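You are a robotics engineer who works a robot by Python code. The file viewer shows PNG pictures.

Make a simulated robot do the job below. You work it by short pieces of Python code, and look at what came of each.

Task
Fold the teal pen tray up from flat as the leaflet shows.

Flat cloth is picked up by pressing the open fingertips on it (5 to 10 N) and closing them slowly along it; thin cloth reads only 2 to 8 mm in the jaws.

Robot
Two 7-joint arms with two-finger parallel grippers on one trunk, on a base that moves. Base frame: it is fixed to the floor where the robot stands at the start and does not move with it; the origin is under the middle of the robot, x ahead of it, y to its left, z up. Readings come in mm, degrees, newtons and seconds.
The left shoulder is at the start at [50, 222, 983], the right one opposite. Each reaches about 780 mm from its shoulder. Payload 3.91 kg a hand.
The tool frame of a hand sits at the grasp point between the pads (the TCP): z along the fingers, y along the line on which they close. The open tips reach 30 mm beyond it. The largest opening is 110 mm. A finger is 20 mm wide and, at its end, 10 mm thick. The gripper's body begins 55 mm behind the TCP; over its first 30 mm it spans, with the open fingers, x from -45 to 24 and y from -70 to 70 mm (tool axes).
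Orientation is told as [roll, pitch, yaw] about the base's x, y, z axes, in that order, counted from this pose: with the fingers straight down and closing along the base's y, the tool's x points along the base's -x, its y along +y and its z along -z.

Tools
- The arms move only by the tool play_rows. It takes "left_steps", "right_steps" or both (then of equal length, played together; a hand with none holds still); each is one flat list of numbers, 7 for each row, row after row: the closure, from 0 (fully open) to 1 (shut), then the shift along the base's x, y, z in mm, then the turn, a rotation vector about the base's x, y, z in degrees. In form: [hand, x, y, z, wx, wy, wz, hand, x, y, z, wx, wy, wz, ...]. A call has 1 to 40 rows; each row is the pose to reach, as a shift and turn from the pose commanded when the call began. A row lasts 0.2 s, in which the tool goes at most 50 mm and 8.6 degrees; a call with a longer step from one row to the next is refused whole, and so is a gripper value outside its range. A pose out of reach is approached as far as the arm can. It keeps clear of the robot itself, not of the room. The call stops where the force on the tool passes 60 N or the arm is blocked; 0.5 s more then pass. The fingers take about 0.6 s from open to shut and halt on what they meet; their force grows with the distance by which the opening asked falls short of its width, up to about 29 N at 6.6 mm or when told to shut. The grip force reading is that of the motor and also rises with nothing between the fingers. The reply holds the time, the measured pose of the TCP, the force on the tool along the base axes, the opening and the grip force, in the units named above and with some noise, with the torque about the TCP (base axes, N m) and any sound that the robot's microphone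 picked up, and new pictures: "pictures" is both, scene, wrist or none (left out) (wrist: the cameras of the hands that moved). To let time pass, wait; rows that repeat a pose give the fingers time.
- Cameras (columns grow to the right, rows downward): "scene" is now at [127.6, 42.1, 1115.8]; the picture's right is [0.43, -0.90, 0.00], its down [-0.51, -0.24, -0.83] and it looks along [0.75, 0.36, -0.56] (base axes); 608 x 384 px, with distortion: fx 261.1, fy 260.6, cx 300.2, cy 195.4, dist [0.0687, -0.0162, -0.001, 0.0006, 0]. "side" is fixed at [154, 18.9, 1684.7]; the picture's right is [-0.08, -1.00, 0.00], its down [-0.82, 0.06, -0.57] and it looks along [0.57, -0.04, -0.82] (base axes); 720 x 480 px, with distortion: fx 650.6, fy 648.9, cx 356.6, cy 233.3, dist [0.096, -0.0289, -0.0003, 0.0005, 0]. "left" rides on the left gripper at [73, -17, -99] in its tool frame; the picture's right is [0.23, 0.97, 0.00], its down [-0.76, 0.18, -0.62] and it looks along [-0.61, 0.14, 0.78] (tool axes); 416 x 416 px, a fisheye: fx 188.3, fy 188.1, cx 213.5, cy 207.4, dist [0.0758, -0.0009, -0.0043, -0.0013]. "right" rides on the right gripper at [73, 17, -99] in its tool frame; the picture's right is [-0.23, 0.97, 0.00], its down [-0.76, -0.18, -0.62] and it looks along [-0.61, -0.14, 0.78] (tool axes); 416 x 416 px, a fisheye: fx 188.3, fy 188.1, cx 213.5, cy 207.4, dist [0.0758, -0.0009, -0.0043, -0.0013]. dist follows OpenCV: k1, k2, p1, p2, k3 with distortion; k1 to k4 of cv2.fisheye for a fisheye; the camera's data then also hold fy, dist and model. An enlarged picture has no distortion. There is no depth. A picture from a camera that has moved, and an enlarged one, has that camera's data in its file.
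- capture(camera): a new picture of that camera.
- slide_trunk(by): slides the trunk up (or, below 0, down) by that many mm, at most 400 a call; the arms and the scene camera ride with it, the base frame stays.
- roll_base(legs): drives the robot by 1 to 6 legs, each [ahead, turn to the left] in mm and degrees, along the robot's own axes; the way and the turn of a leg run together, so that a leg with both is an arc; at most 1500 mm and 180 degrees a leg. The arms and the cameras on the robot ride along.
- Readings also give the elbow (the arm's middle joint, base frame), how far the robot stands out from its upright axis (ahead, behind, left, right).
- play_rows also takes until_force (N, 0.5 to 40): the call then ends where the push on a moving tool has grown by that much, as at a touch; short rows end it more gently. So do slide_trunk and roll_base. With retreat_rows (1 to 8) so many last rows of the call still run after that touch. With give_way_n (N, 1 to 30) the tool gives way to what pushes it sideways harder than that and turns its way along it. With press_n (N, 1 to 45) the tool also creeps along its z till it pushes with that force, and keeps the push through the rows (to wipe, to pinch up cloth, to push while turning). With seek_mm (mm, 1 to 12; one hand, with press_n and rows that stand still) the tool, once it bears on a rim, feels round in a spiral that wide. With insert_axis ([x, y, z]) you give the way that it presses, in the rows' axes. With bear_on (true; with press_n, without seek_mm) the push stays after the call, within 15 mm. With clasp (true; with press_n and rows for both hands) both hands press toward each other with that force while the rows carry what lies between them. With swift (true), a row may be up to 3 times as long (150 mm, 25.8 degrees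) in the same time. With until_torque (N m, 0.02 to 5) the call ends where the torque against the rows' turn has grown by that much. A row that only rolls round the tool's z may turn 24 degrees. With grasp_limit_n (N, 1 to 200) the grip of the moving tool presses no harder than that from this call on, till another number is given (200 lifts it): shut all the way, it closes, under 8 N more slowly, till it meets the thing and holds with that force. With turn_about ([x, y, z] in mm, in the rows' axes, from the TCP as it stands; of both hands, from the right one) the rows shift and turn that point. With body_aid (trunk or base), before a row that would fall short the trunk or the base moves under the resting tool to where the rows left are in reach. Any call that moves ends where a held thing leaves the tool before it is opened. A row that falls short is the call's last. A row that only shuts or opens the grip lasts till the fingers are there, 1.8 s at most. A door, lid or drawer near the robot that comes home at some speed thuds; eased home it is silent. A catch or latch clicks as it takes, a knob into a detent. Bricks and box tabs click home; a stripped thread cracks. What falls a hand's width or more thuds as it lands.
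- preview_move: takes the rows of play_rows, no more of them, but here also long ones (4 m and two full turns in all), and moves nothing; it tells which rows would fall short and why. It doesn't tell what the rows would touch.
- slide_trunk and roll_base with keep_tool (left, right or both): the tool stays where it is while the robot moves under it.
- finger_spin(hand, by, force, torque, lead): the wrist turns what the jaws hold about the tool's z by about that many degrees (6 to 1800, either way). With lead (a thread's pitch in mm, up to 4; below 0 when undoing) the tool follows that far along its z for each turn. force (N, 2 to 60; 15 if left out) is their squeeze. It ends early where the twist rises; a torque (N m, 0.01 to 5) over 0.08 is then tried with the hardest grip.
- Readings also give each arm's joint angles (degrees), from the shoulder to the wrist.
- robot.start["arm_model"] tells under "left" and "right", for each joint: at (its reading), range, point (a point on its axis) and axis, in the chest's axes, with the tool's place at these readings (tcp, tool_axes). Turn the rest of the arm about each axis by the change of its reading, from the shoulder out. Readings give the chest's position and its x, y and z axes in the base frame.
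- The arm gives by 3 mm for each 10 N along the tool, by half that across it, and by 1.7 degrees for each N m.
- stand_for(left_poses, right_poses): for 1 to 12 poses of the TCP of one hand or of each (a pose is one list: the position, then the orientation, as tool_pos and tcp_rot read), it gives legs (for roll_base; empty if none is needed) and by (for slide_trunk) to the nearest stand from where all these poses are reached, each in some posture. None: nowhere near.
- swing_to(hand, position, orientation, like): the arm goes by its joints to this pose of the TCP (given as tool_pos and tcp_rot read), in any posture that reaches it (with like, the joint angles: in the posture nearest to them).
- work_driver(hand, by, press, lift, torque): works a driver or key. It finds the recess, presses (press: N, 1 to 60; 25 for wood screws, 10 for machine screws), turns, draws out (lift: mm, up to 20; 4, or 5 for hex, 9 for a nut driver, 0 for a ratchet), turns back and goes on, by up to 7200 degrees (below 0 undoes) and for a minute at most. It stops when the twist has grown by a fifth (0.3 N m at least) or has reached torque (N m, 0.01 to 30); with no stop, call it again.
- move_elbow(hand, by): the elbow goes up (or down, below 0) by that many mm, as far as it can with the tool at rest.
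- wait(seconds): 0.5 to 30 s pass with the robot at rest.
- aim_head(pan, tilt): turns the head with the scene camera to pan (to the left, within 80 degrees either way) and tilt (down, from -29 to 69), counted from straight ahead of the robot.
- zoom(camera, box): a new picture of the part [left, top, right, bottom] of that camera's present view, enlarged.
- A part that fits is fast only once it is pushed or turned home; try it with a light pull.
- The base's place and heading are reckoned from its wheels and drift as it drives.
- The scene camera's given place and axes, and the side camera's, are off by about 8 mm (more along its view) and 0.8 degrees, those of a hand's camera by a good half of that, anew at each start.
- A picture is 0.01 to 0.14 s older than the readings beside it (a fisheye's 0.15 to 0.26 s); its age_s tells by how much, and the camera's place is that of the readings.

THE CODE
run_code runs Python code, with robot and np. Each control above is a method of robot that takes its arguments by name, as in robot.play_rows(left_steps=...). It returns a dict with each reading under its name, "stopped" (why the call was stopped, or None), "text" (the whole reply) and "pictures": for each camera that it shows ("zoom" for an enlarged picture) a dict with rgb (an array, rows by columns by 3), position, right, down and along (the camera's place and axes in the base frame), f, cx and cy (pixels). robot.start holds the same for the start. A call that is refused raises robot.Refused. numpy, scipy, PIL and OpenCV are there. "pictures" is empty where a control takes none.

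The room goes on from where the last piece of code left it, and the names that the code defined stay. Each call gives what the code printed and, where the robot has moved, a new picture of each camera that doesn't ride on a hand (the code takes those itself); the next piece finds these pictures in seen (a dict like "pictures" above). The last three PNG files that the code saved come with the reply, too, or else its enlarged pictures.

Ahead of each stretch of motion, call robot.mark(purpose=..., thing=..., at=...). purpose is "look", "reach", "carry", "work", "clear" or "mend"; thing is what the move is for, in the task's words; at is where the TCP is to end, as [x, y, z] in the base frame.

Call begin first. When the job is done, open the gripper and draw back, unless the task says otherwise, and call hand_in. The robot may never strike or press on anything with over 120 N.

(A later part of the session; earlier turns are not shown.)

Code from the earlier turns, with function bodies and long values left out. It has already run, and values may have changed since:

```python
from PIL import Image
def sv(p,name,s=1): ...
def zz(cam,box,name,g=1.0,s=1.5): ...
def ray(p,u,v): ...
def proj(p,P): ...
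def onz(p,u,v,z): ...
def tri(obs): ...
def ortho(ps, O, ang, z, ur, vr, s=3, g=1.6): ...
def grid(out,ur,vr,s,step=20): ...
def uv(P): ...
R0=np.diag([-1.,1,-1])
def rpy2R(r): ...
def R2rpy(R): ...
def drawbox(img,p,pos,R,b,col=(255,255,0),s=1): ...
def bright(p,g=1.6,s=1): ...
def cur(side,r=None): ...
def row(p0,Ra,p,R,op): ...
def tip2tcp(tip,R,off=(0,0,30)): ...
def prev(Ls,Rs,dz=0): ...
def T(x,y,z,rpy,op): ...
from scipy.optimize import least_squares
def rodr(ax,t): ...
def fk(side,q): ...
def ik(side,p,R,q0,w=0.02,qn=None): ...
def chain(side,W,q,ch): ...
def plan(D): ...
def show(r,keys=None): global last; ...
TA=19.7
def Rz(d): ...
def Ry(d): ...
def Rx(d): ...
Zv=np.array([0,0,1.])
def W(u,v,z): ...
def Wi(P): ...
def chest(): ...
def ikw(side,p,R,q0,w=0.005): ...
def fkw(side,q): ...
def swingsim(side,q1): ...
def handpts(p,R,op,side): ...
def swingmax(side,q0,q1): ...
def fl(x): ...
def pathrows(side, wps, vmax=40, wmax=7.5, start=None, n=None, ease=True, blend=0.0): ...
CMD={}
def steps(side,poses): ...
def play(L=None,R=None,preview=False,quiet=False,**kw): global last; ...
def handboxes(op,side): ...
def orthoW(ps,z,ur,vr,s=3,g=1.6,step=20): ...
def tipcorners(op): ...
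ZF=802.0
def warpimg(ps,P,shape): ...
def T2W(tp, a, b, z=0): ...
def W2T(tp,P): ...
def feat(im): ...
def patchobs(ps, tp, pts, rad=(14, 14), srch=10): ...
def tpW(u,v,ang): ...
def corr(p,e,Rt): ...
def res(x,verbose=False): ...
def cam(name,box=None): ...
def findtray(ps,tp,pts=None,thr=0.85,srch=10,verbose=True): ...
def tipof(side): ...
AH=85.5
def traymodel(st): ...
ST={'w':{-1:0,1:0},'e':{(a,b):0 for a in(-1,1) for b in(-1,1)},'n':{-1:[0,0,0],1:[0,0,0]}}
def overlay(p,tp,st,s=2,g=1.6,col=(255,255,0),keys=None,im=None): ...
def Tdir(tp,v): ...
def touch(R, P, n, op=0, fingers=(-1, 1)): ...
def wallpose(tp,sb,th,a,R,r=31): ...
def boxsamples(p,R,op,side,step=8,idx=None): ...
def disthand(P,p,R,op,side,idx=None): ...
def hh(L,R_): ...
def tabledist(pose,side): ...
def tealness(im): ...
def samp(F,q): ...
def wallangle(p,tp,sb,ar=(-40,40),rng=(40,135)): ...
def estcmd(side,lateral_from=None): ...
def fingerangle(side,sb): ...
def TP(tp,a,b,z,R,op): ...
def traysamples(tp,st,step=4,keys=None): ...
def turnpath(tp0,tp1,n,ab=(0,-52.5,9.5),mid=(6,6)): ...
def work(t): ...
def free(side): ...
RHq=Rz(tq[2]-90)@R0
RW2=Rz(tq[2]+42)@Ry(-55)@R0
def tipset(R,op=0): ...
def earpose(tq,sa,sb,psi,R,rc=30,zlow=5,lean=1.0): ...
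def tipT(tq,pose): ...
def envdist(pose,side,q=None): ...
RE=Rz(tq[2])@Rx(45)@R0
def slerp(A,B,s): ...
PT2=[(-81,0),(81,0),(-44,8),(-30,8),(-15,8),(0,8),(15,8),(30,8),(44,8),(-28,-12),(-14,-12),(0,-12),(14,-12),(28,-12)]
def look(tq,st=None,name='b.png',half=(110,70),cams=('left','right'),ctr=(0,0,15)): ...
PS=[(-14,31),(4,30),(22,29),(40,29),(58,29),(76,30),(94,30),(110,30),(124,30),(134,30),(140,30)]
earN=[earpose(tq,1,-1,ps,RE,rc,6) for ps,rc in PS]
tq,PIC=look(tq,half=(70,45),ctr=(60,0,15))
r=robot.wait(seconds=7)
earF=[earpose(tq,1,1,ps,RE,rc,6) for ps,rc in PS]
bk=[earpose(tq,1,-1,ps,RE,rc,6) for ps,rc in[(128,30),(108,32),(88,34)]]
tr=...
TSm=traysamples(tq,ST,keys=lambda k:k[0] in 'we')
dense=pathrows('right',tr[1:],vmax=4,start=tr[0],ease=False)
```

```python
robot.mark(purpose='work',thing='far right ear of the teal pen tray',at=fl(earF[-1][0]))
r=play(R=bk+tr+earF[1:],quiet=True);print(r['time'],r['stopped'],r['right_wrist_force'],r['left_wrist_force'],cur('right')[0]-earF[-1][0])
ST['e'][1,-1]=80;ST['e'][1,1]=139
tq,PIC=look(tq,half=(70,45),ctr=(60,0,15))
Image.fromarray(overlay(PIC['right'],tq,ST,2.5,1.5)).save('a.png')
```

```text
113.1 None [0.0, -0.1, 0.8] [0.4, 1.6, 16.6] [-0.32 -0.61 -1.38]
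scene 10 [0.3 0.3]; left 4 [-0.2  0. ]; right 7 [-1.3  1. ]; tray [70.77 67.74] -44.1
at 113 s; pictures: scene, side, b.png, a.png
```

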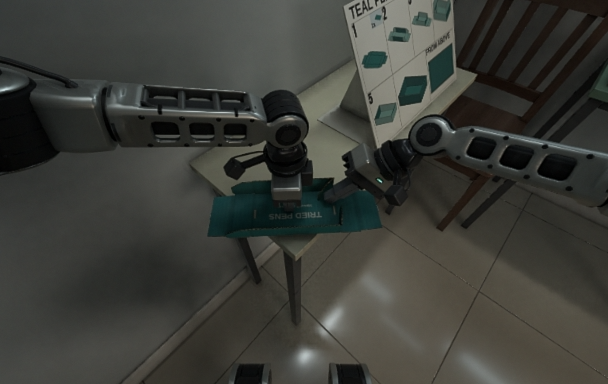

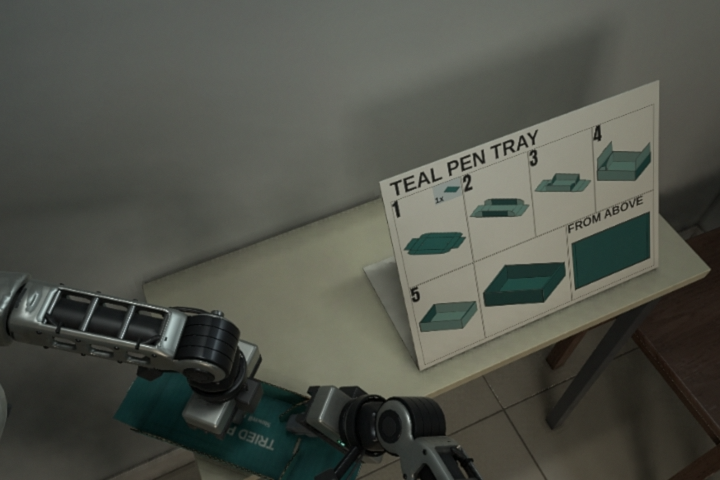

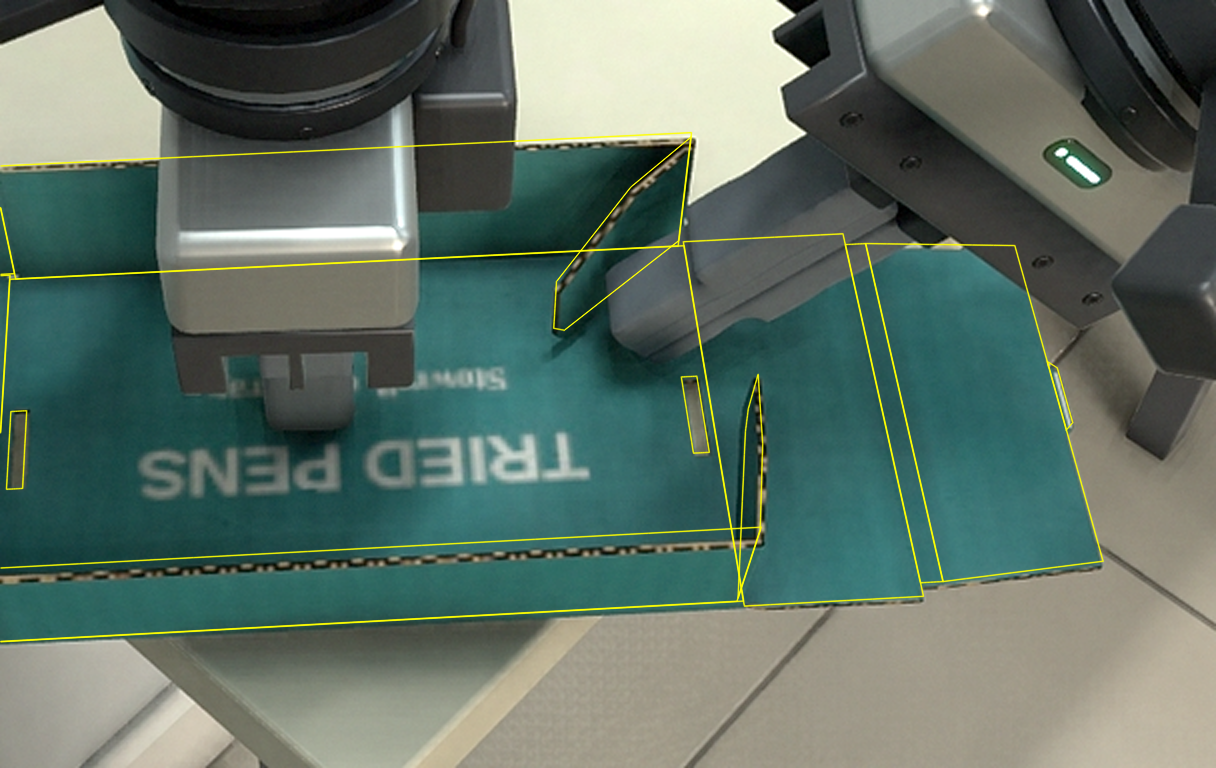

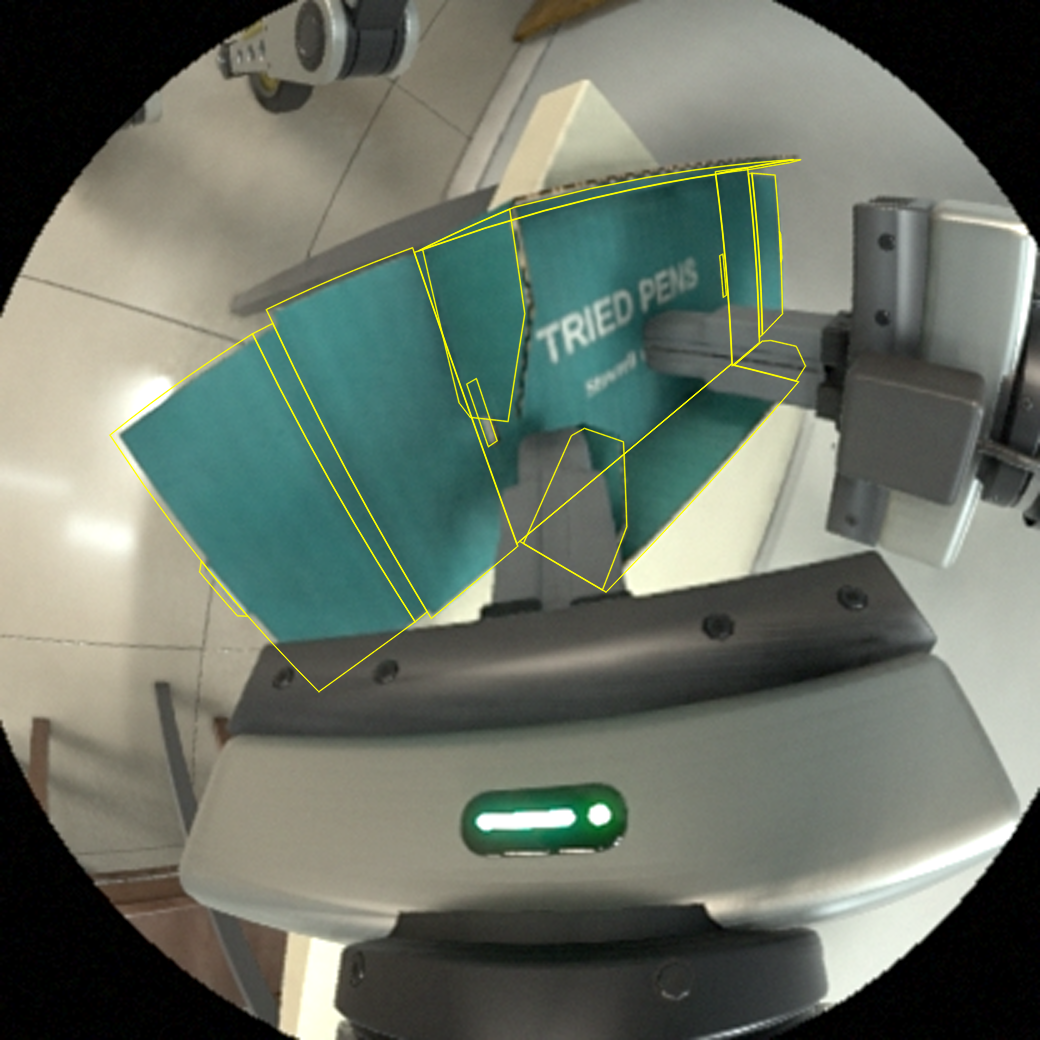

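```python
r=robot.wait(seconds=7);last=r
ST['w']={-1:82,1:85};ST['e'][1,1]=80
RH=Rz(tq[2])@Rx(38)@R0
def onfloor(tq,a,b,z,R,op=0):
    cs=tipset(R,op);return (T2W(tq,a,b,z)-R@[0,0,30]+Zv*((R@[0,0,30])[2]-cs[:,2].min()),R,op)
bk=[earpose(tq,1,1,ps,RE,rc,6) for ps,rc in[(128,30),(108,31),(88,32)]]
Rr=bk+pathrows('right',[onfloor(tq,106,18,16,RE),onfloor(tq,104,12,42,RE),onfloor(tq,72,8,46,RH),onfloor(tq,42,8,28,RH),onfloor(tq,26,8,7,RH)],vmax=16,start=bk[-1],ease=False)+[onfloor(tq,25,8,z_,RH) for z_ in(2,-1.5,-4)]
RLe=Rz(tq[2]-65)@Ry(-22)@R0
PSL=[(-16,33),(4,32),(22,31),(40,31),(58,31),(76,31),(94,32),(110,32),(124,32),(134,32),(140,32)]
earLN=[earpose(tq,-1,-1,ps,RLe,rc,8) for ps,rc in PSL];earLF=[earpose(tq,-1,1,ps,RLe,rc,8) for ps,rc in PSL]
c=CMD['left'];print(c[0]-estcmd('left')[0])
Lstart=(estcmd('left')[0],cur('left')[1],0);CMD['left']=Lstart[:2]
Lr=[Lstart]*4+pathrows('left',[onfloor(tq,-14,11,22,RHq),onfloor(tq,-40,-8,52,slerp(RHq,RLe,.3)),onfloor(tq,-92,-58,54,slerp(RHq,RLe,.8)),onfloor(tq,-114,-78,40,RLe),earLN[0]],vmax=18,start=Lstart)
n=max(len(Lr),len(Rr));Lr+=[Lr[-1]]*(n-len(Lr));Rr+=[Rr[-1]]*(n-len(Rr))
TSm=traysamples(tq,ST,keys=lambda k:k[0] in 'we')
print([round(disthand(TSm,*l,'right')) for l in Rr]);print([round(disthand(TSm,*l,'left')) for l in Lr]);print([round(hh(l,r_)) for l,r_ in zip(Lr,Rr)])
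print([envdist(w,'left') for w in earLN[::3]+earLF[::3]],[round(hh(l,Rr[-1])) for l in earLN[-3:]+earLF[-3:]])
for sb,E in((-1,earLN),(1,earLF)):
  for (ps,rc),w in zip(PSL,E):
    ST['e'][-1,sb]=max(ps,0)
    print(ps,round(disthand(traysamples(tq,ST,2,keys=lambda k:k==('e',-1,sb)),*w,'left'),1),round(disthand(traysamples(tq,ST,3,keys=lambda k:k!=('e',-1,sb) and k[0] in 'we'),*w,'left'),1),end=' | ')
  ST['e'][-1,sb]=80;print()
ST['e'][-1,-1]=ST['e'][-1,1]=0
play(L=Lr+earLN[1::2]+earLF[::2],R=Rr,preview=True)
```

```text
[ 1.66  2.59 -3.05]
[-5, -5, -2, 7, 13, 19, 12, 16, 21, 22, 23, 22, 20, 18, 17, 17, 17, 17]
[28, 28, 28, 28, 28, 30, 39, 44, 39, 28, 19, 14, 16, 15, 14, 10, 7, 7]
[58, 68, 77, 80, 77, 79, 81, 74, 71, 74, 82, 94, 112, 128, 140, 145, 141, 139]
[(162, 372, 54), (141, 353, 36), (134, 320, 15), (153, 306, 10), (57, 268, 10), (77, 295, 10), (107, 293, 10), (127, 277, 10)] [86, 81, 78, 80, 74, 71]
-16 7.0 25.8 | 4 -0.1 26.1 | 22 1.0 21.6 | 40 0.3 18.3 | 58 0.6 19.8 | 76 0.9 24.6 | 94 1.0 26.0 | 110 1.3 22.1 | 124 1.8 16.7 | 134 2.2 13.0 | 140 1.9 11.0 | 
-16 5.4 23.2 | 4 -2.1 19.5 | 22 -0.4 21.0 | 40 0.7 25.6 | 58 1.2 25.4 | 76 1.5 21.1 | 94 1.5 17.2 | 110 1.2 9.8 | 124 1.5 9.5 | 134 1.5 13.5 | 140 1.5 16.5 | 
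preview 29 every row is in reach
at 120 s; pictures: scene, side
```

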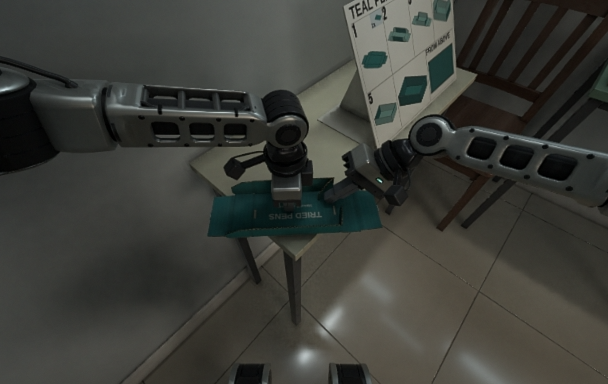

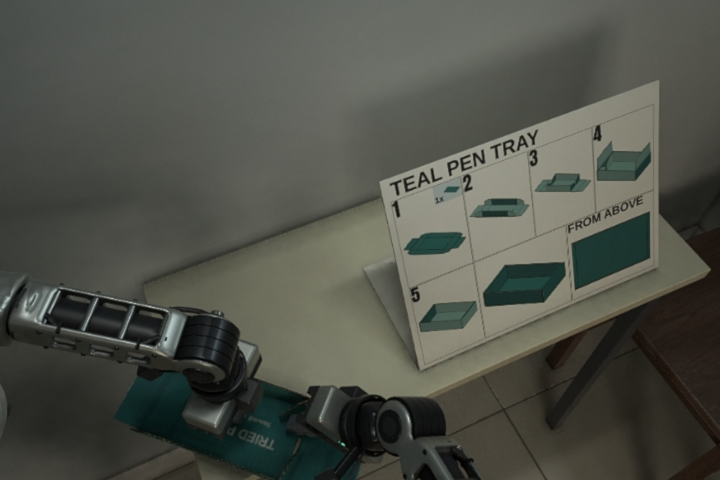

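```python
off=(c[0]-Lstart[0])*np.array([0.5,0.5,0.8]);CMD['left']=(Lstart[0]+off,Lstart[1])
Lr=[(Lstart[0]+off,Lstart[1],0)]*4+Lr[4:]
robot.mark(purpose='reach',thing='near left ear of the teal pen tray',at=fl(earLN[0][0]))
r=play(L=Lr,R=Rr)
print(cur('left')[0]-earLN[0][0],cur('right')[0]-Rr[-1][0])
tq,PIC=look(tq)
Image.fromarray(overlay(PIC['left'],tq,ST,2.5,1.5)).save('a.png')
```

```text
time: 124.2
left_tool_pos: [441.3, 299.6, 839.9]
left_tcp_rot: [0.0, -21.7, -89.4]
left_wrist_force: [-0.1, -0.4, 0.3]
left_wrist_torque: [0.0, 0.03, 0.02]
left_opening: 0.0
left_gripper_force: 0.1
left_joint angles: [66.5, 57.3, -96.5, 130.6, 56.5, -57.9, 17.3]
right_tool_pos: [452.2, 111.3, 829.8]
right_tcp_rot: [38.5, -0.2, -24.2]
right_wrist_force: [-1.7, -0.1, 9.3]
right_wrist_torque: [0.11, 0.0, 0.01]
right_opening: 0.0
right_gripper_force: 22.6
right_joint angles: [62.5, 36.5, -86.1, 95.1, 93.7, -49.3, 44.2]
left joints allow a turn about the tool's z of: [220.0, -220.0]
right joints allow a turn about the tool's z of: [130.0, -210.0]
robot x, y, heading: [95.1, 337.2, -27.8]
chest position: [92.2, 336.0, 1152.8]
[-1.34  0.04 -1.66] [ 0.21 -0.56  2.  ]
scene 12 [0.3 0.3]; right 9 [ 0. -0.]; tray [70.94 67.59] -44.4
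at 124 s; pictures: scene, side, b.png, a.png
```

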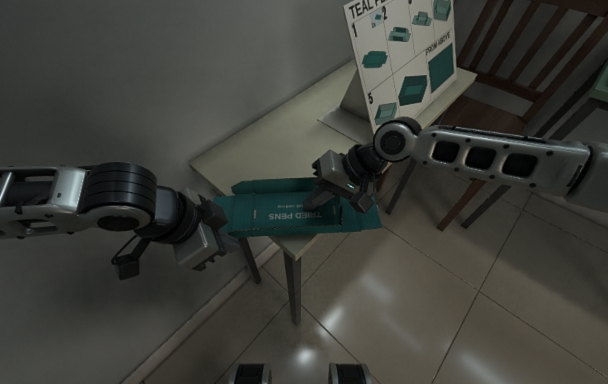

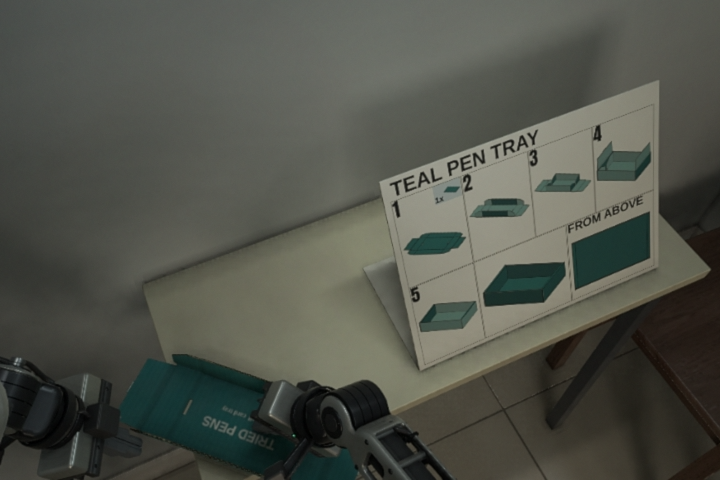

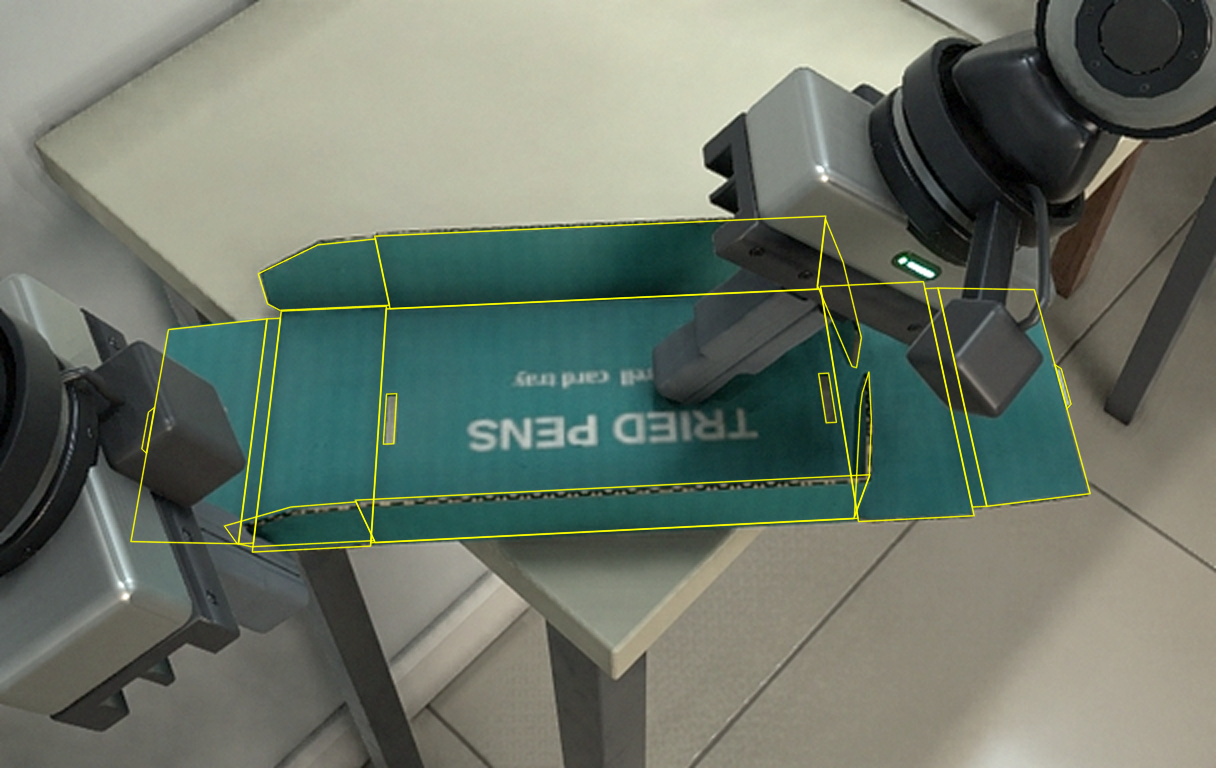

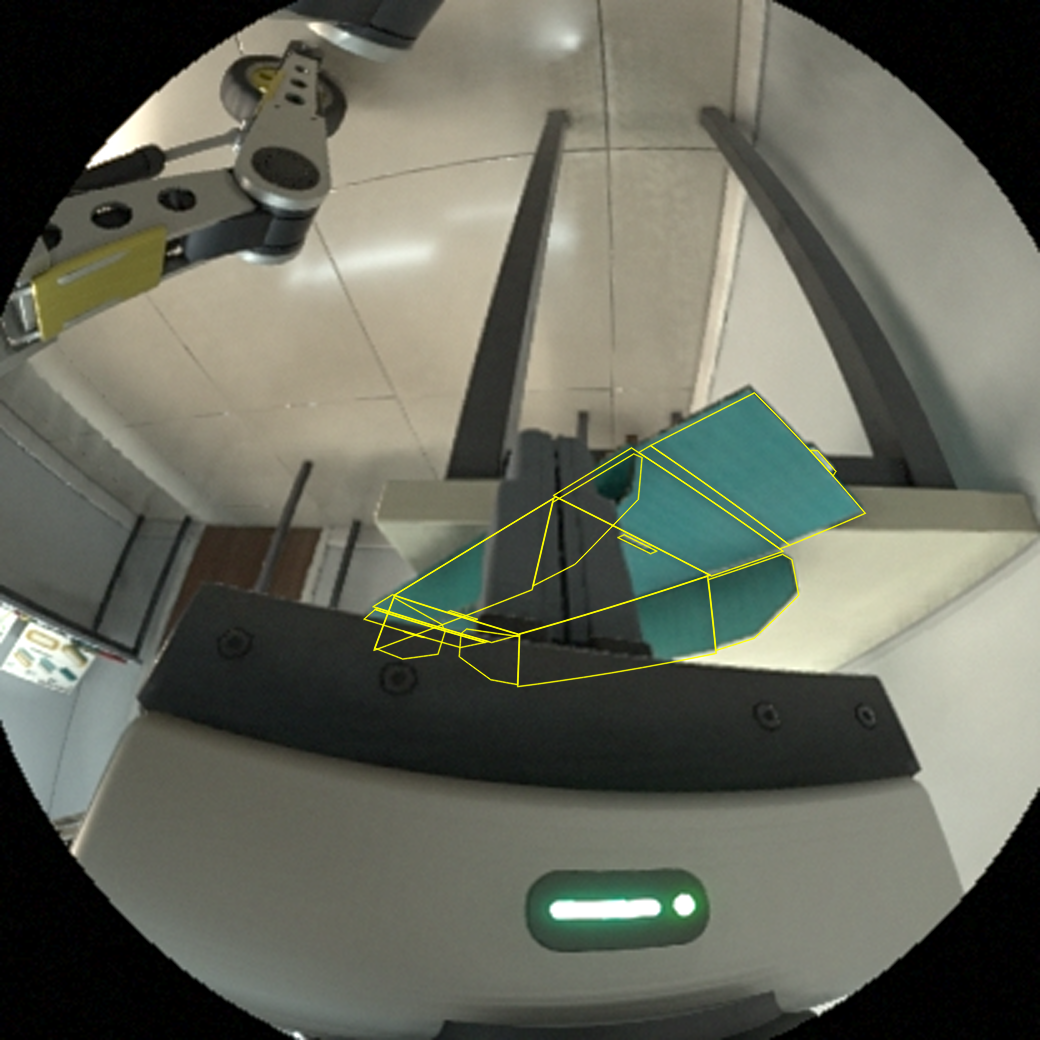

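```python
free('left')
earLN=[earpose(tq,-1,-1,ps,RLe,rc,8) for ps,rc in PSL];earLF=[earpose(tq,-1,1,ps,RLe,rc,8) for ps,rc in PSL]
robot.mark(purpose='work',thing='near left ear of the teal pen tray',at=fl(earLN[-1][0]))
c=CMD['right']
r=play(L=earLN[1:],R=[(c[0]-2*Zv,c[1],0)],quiet=True);print(r['time'],r['stopped'],r['right_wrist_force'],r['left_wrist_force'],cur('left')[0]-earLN[-1][0],'elbow',Wi(r['left_elbow']))
ST['e'][-1,-1]=139;ST['w'][-1]=81
tq,PIC=look(tq,half=(80,50),ctr=(-50,0,15))
Image.fromarray(overlay(PIC['left'],tq,ST,2.5,1.5)).save('a.png')
q=np.array(last['left_joint angles'])
for w in (earLN[5],onfloor(tq,-146,30,22,RLe),onfloor(tq,-140,70,22,RLe),earLF[0]):
    q,e=ikw('left',w[0],w[1],q,0.05);print(np.round(q),np.round(Wi(fkw('left',q)[2][3])),envdist(w,'left'))
```

```text
126.6 None [-3.8, -1.1, 13.8] [-0.2, 0.9, -0.3] [-0.66  1.3   1.94] elbow [-323.38  264.03  277.3 ]
scene 10 [0.3 0.3]; left 1 [-0.3 -2.7]; right 9 [-1.3 -1. ]; tray [69.74 67.88] -44.3
[ 69.  52. -95. 120.  64. -57.  11.] [-353.  267.  285.] (133, 330, 19)
[ 71.  56. -91. 111.  76. -56.  -6.] [-369.  269.  298.] (65, 324, 30)
[ 72.  50. -90. 101.  80. -57. -11.] [-341.  270.  295.] (41, 292, 24)
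[ 71.  45. -90.  98.  78. -57.  -8.] [-313.  266.  284.] (57, 267, 10)
at 127 s; pictures: scene, side, b.png, a.png
```

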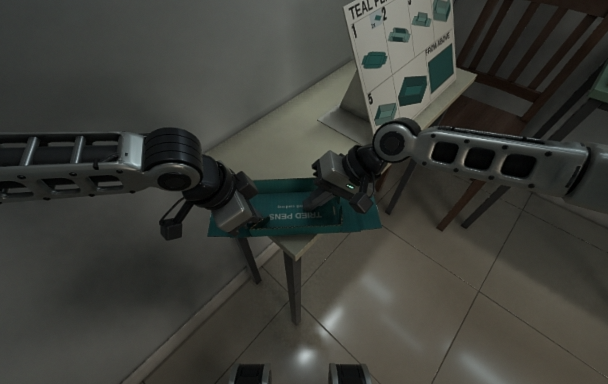

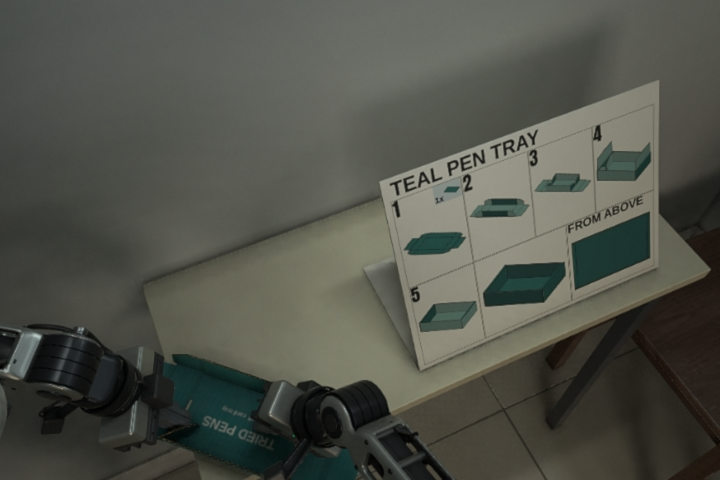

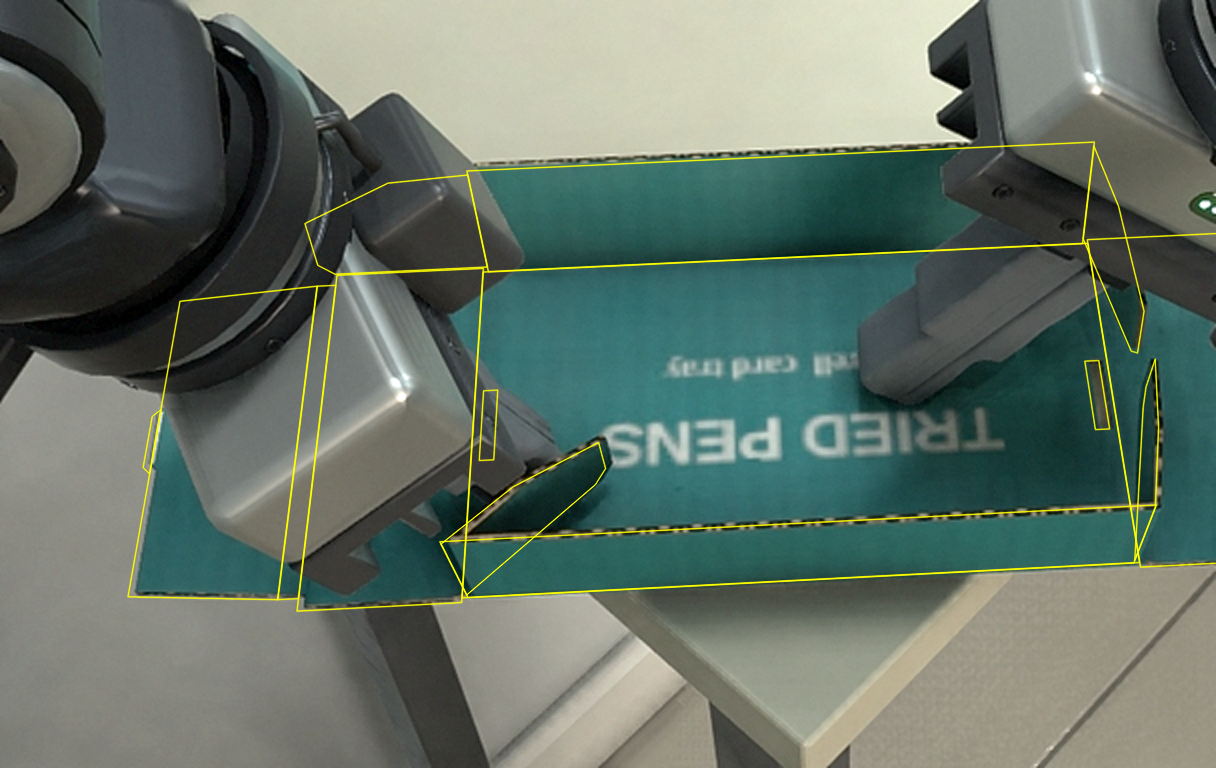

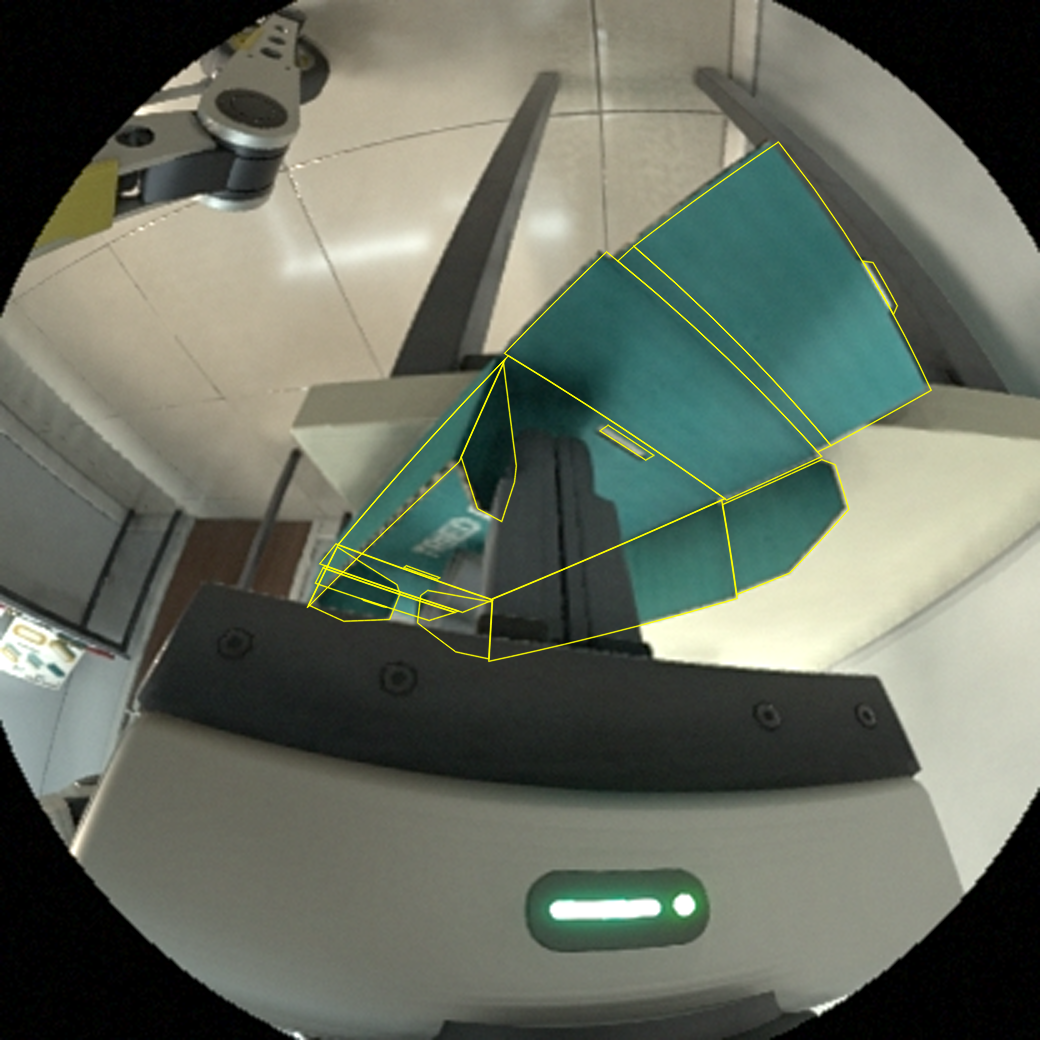

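```python
r=robot.wait(seconds=7);last=r
tq=tpW(70.5,67.8,-44.3)
earLF=[earpose(tq,-1,1,ps,RLe,rc,8) for ps,rc in PSL];earLF[0]=earpose(tq,-1,1,-20,RLe,33,9)
bk=[earpose(tq,-1,-1,ps,RLe,rc,8) for ps,rc in[(128,32),(108,33),(88,34)]]
tr=pathrows('left',[onfloor(tq,-114,-2,16,RLe),onfloor(tq,-130,26,37,RLe),onfloor(tq,-132,60,40,RLe),onfloor(tq,-124,80,27,RLe),earLF[0]],vmax=20,start=bk[-1],ease=False)
ST['e'][-1,-1]=78;TSm=traysamples(tq,ST,keys=lambda k:k[0] in 'we')
dense=pathrows('left',tr[1:],vmax=4,start=tr[0],ease=False);dm=min(disthand(TSm,*l,'left') for l in dense);em=min(envdist(w,'left')[0] for w in tr);print(dm,em)
play(L=bk+tr+earLF[1:],preview=True)
if dm>5 and em>35:
    robot.mark(purpose='work',thing='far left ear of the teal pen tray',at=fl(earLF[-1][0]))
    r=play(L=bk+tr+earLF[1:],quiet=True);print(r['time'],r['stopped'],r['right_wrist_force'],r['left_wrist_force'],cur('left')[0]-earLF[-1][0],'elbow',Wi(r['left_elbow']))
    ST['e'][-1,-1]=80;ST['e'][-1,1]=139
    tq,PIC=look(tq,half=(80,50),ctr=(-50,0,15))
    Image.fromarray(overlay(PIC['left'],tq,ST,2.5,1.5)).save('a.png')
```

```text
7.057352172380962 47
preview 21 every row is in reach
138.9 None [-3.0, -1.6, 13.4] [-0.2, -0.6, 0.5] [ 2.09 -0.08  0.84] elbow [-301.12  265.09  283.5 ]
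scene 11 [0.7 0.7]; left 7 [ 0. -1.]; right 9 [-1.  -0.7]; tray [70.24 67.75] -44.1
at 139 s; pictures: scene, side, b.png, a.png
```

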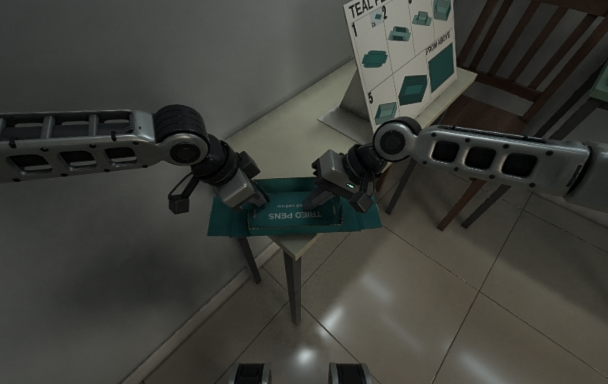

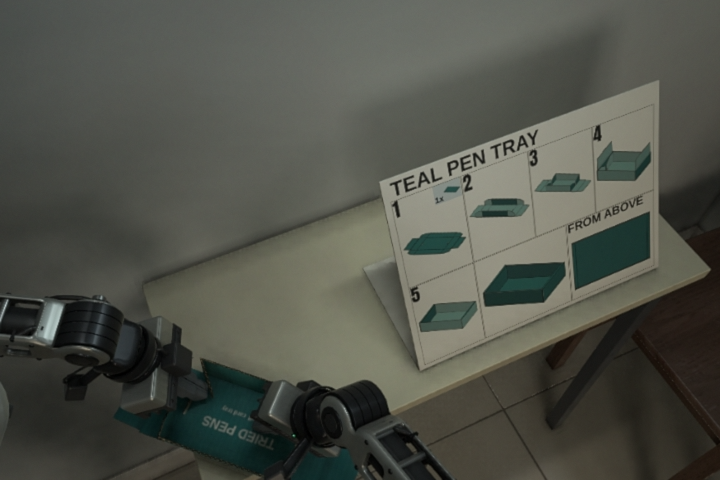

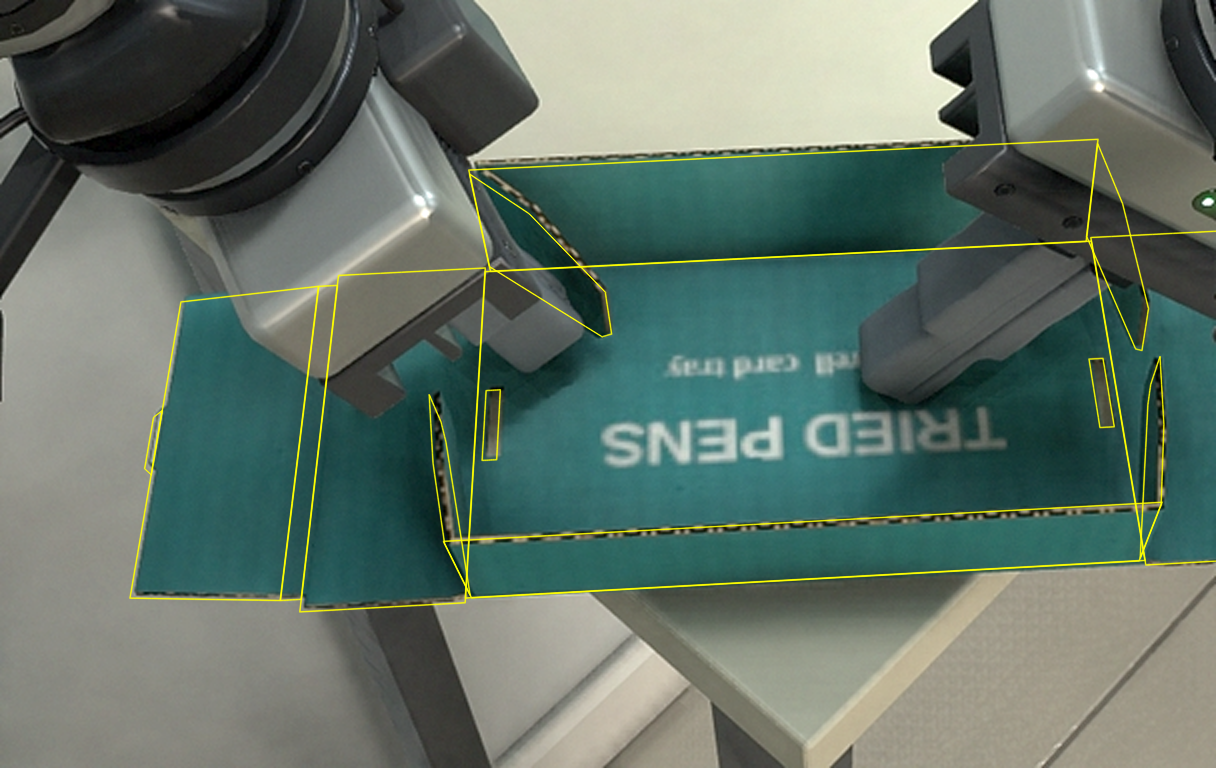

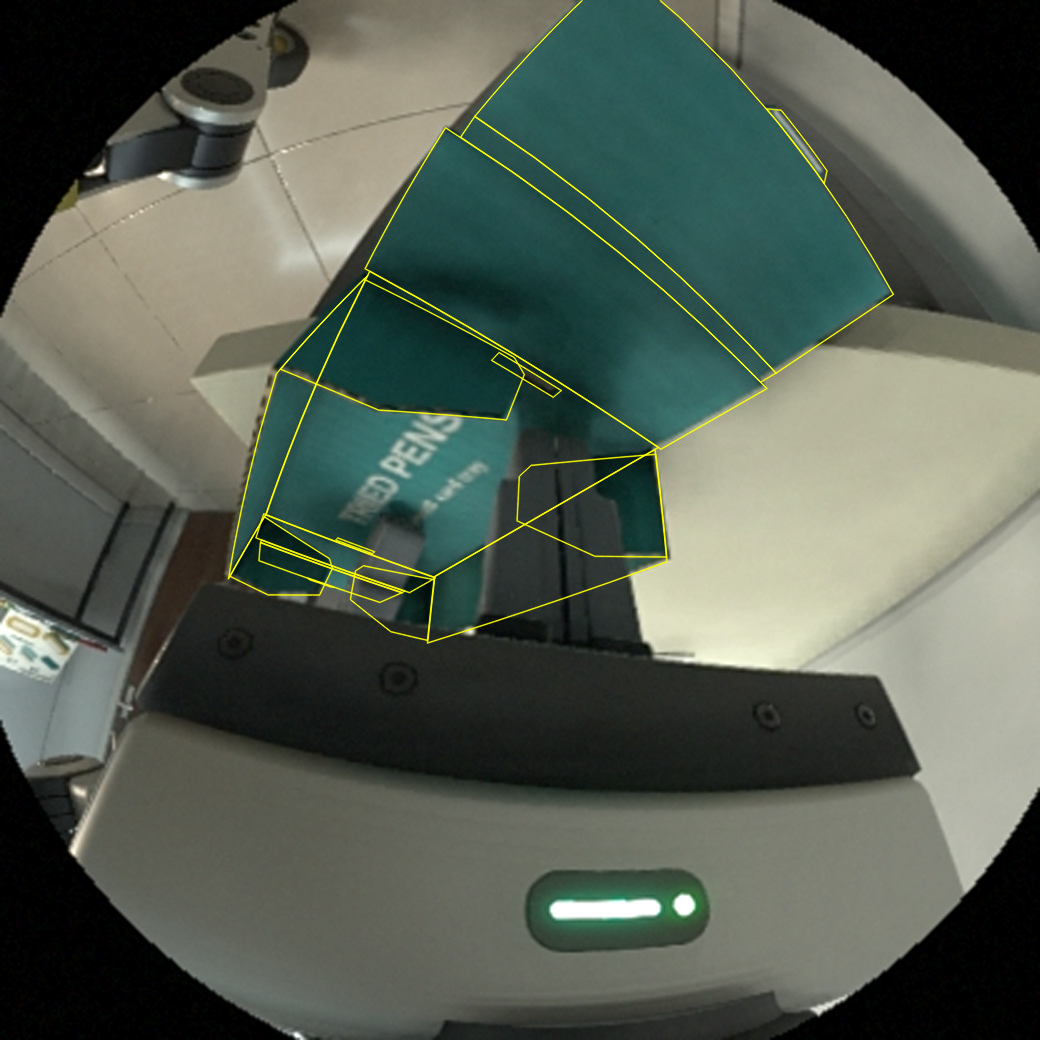

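```python
r=robot.wait(seconds=7);last=r
ST['e'][-1,1]=80;ST['w'][1]=83
def endpose(tq,sa,th,R,r=32,b=-30,op=0,fingers=(-1,1)):
    t=np.radians(th);d=np.array([sa*np.cos(t),0,np.sin(t)]);n=np.array([-sa*np.sin(t),0,np.cos(t)])
    P=np.array([sa*AH,b,-0.7])+r*d-0.8*n
    t2=np.radians(max(th,50));nn=np.array([-sa*np.sin(t2),0,np.cos(t2)])
    return (touch(R,T2W(tq,*P),Tdir(tq,nn),op,fingers),R,op)
RLr=Rz(tq[2]-50)@Ry(-52)@R0
bk=[earpose(tq,-1,1,ps,RLe,rc,8) for ps,rc in[(128,32),(108,32),(88,33)]]
arcL=[endpose(tq,-1,th,RLr,r_,-36) for th,r_ in[(-32,38),(-18,34),(-4,32),(10,32),(24,32),(38,32),(52,32),(65,32),(77,32),(86,32),(92,32)]]
t0=tipT(tq,arcL[0]);print(t0)
tr=pathrows('left',[onfloor(tq,-118,6,12,slerp(RLe,RLr,.15)),onfloor(tq,-138,-45,14,slerp(RLe,RLr,.6)),onfloor(tq,-146,-76,8,slerp(RLe,RLr,.9)),TP(tq,t0[0]-22,t0[1]-34,t0[2]+4,RLr,0),TP(tq,t0[0]-12,t0[1]-16,t0[2],RLr,0),arcL[0]],vmax=16,start=bk[-1],ease=False)
TSm=traysamples(tq,ST,3)
print([round(disthand(TSm,*l,'left')) for l in tr]);print([envdist(w,'left') for w in tr[::2]+arcL[::2]])
for w in arcL:
    th0=np.degrees(np.arctan2(*(lambda t:(t[2],-t[0]-AH))(tipT(tq,w))))
    for th in range(0,110,2):
        ST['n'][-1][0]=th
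        if th>th0 and disthand(traysamples(tq,ST,2,keys=lambda k:k[0]=='n' and k[1]==-1),*w,'left')>0.8: break
    print(th,round(disthand(traysamples(tq,ST,3,keys=lambda k:k[0] in 'we'),*w,'left')),end=' | ')
ST['n'][-1][0]=0
play(L=bk+tr+arcL[1:],preview=True)
q=np.array(last['left_joint angles'])
for w in tr[::3]+arcL[::3]:
    q,e=ikw('left',w[0],w[1],q,0.05);print(np.round(q),np.round(Wi(fkw('left',q)[2][3])),round(e,1))
```

```text
[-128.41  -32.41  -29.44]
[5, 12, 12, 13, 14, 14, 14, 22, 19, 11, 15, 11, 0, -6]
[(104, 313, 13), (112, 339, 29), (128, 365, 49), (148, 390, 71), (160, 405, 82), (155, 403, 79), (148, 378, 54), (145, 364, 39), (145, 364, 39), (147, 362, 40), (153, 355, 40), (162, 347, 37), (167, 341, 33)]
12 40 | 16 35 | 22 31 | 26 30 | 32 28 | 42 24 | 52 18 | 62 12 | 72 6 | 80 2 | 86 0 | preview 27 every row is in reach
[ 71.  52. -94. 114.  69. -53.   5.] [-352.  267.  288.] 0.0
[ 63.  64. -93. 126.  56. -43.  14.] [-418.  256.  288.] 0.1
[ 49.  75. -90. 134.  30. -29.  31.] [-476.  234.  290.] 0.1
[ 28.  75. -79. 131.   1. -20.  51.] [-496.  217.  273.] 0.2
[ 28.  69. -79. 123.   1. -19.  51.] [-476.  218.  246.] 0.0
[ 32.  67. -80. 122.   5. -20.  49.] [-464.  222.  240.] 0.0
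[ 36.  69. -82. 126.  10. -22.  47.] [-468.  227.  255.] 0.0
[ 39.  69. -82. 129.  13. -26.  46.] [-463.  230.  259.] 0.0
[ 40.  66. -82. 131.  14. -30.  46.] [-451.  233.  250.] 0.0
at 146 s; pictures: scene, side
```

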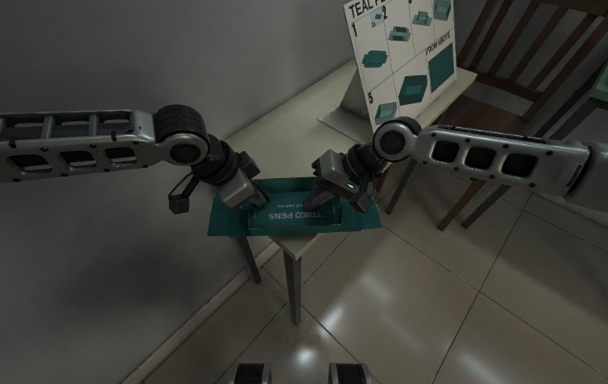

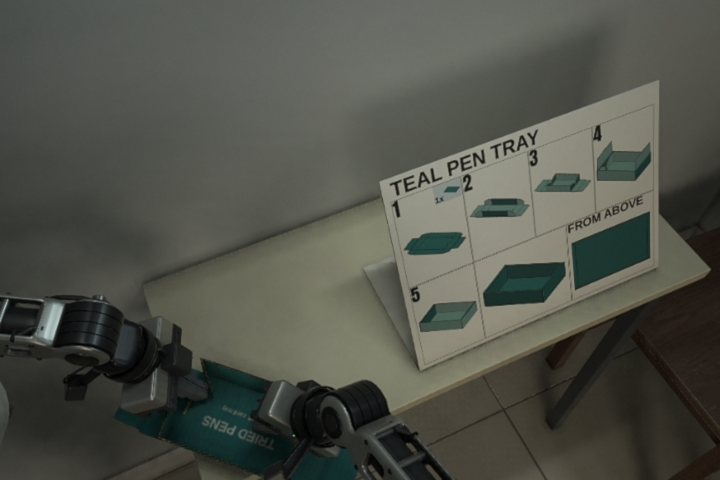

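```python
arcL=[endpose(tq,-1,th,RLr,r_,-38) for th,r_ in[(-18,34),(-4,32),(10,32),(24,32),(38,32),(52,32),(65,32),(77,32),(86,32),(91,32)]]
t0=tipT(tq,arcL[0])+[2,-2,-22];print(t0)
st0=TP(tq,*t0,RLr,0)
tr=pathrows('left',[onfloor(tq,-118,6,12,slerp(RLe,RLr,.15)),onfloor(tq,-138,-45,14,slerp(RLe,RLr,.6)),onfloor(tq,-146,-74,8,slerp(RLe,RLr,.9)),TP(tq,-146,-74,-22,RLr,0),TP(tq,t0[0]-10,t0[1]-16,t0[2]+2,RLr,0),st0],vmax=17,start=bk[-1],ease=False)
dense=pathrows('left',tr[1:],vmax=4,start=tr[0],ease=False);dm=min(disthand(TSm,*l,'left') for l in dense[2:]);em=min(envdist(w,'left')[2] for w in tr);print(dm,em)
if dm>4 and em>8:
    robot.mark(purpose='reach',thing='left end wall of the teal pen tray',at=fl(st0[0]))
    r=play(L=bk+tr,quiet=True);print(r['time'],r['stopped'],r['left_wrist_force'],cur('left')[0]-st0[0])
    tq,PIC=look(tq,name='a.png',cams=('right',))
    robot.mark(purpose='work',thing='left end wall of the teal pen tray',at=fl(arcL[-1][0]))
    r=play(L=[((st0[0]+arcL[0][0])/2,RLr,0)]+arcL+[arcL[-1]]*2)
    print(cur('left')[0]-arcL[-1][0])
    ST['n'][-1][0]=90
    for k in((-1,-1),(-1,1)): ST['e'][k]=89
    tq,PIC=look(tq,half=(80,50),ctr=(-50,0,25),cams=('right',))
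```

```text
[-126.69  -36.41  -41.89]
1.962478037458945 14
at 146 s; pictures: none, as the robot has not moved
```

```python
print([round(disthand(TSm,*l,'left')) for l in dense])
tr=pathrows('left',[onfloor(tq,-118,6,13,slerp(RLe,RLr,.15)),onfloor(tq,-138,-45,15,slerp(RLe,RLr,.6)),onfloor(tq,-146,-76,8,slerp(RLe,RLr,.9)),TP(tq,-146,-76,-24,RLr,0),TP(tq,-137,-58,-44,RLr,0),TP(tq,-124,-41,-44,RLr,0)],vmax=17,start=bk[-1],ease=False)
st0=tr[-1]
dense=pathrows('left',tr[1:],vmax=4,start=tr[0],ease=False);print([round(disthand(TSm,*l,'left')) for l in dense],min(envdist(w,'left')[2] for w in tr))
P=TSm;w=st0;dd=np.array([disthand(p[None],*w,'left') for p in P[::3]]);print(W2T(tq,P[::3][dd.argmin()]),dd.min())
```

```text
[8, 11, 12, 12, 12, 12, 12, 12, 13, 13, 13, 13, 13, 13, 14, 14, 14, 13, 13, 13, 13, 13, 15, 17, 18, 19, 20, 20, 18, 17, 15, 15, 15, 16, 18, 20, 20, 19, 18, 16, 14, 13, 12, 11, 9, 7, 4, 2]
[8, 12, 13, 13, 13, 13, 13, 13, 14, 14, 14, 14, 14, 14, 15, 15, 15, 14, 14, 13, 14, 14, 16, 18, 20, 21, 21, 22, 21, 19, 17, 17, 17, 18, 19, 21, 23, 23, 23, 22, 21, 19, 18, 18, 17, 14, 12, 9, 7] 15
[-163.12  -46.5     0.  ] 7.1800434579946595
at 146 s; pictures: none, as the robot has not moved
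```

```python
robot.mark(purpose='reach',thing='left end wall of the teal pen tray',at=fl(st0[0]))
r=play(L=bk+tr,quiet=True);print(r['time'],r['stopped'],r['left_wrist_force'],cur('left')[0]-st0[0])
tq,PIC=look(tq,name='a.png',cams=('right',))
robot.mark(purpose='work',thing='left end wall of the teal pen tray',at=fl(arcL[-1][0]))
r=play(L=[((2*st0[0]+arcL[0][0])/3,RLr,0),((st0[0]+2*arcL[0][0])/3,RLr,0)]+arcL+[arcL[-1]]*2)
print(cur('left')[0]-arcL[-1][0])
ST['n'][-1][0]=90
for k in((-1,-1),(-1,1)): ST['e'][k]=89
tq,PIC=look(tq,half=(80,50),ctr=(-50,0,25),cams=('right',))
```

```text
149.6 None [0.7, 0.8, -1.1] [1.55 1.11 1.03]
scene 11 [0.7 1. ]; right 9 [-1.  -0.3]; tray [70.67 67.93] -44.3
time: 152.5
left_tool_pos: [463.8, 281.7, 843.6]
left_tcp_rot: [-0.1, -52.0, -74.2]
left_wrist_force: [1.6, 1.1, -0.5]
left_mean force: [1.85, 0.53, -0.85]
left_wrist_torque: [0.01, 0.0, 0.05]
left_opening: 0.0
left_gripper_force: 0.0
left_joint angles: [45.5, 66.1, -88.5, 131.1, 9.8, -30.2, 51.1]
right_tool_pos: [452.9, 112.5, 830.1]
right_tcp_rot: [38.5, -0.1, -24.2]
right_wrist_force: [-2.4, -1.1, 13.3]
right_mean force: [-1.95, -1.05, 13.59]
right_wrist_torque: [0.15, 0.07, 0.03]
right_opening: 0.0
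right_gripper_force: 22.1
right_joint angles: [62.5, 36.5, -86.0, 95.1, 93.7, -49.3, 44.2]
left joints allow a turn about the tool's z of: [280.0, -220.0]
robot x, y, heading: [95.2, 337.1, -27.8]
chest position: [91.4, 337.3, 1150.6]
[-1.05  1.27 -0.3 ]
scene 11 [0.3 0.7]; right 9 [-1.3 -0.7]; tray [70.67 68.  ] -44.4
at 153 s; pictures: scene, side, a.png, b.png
```

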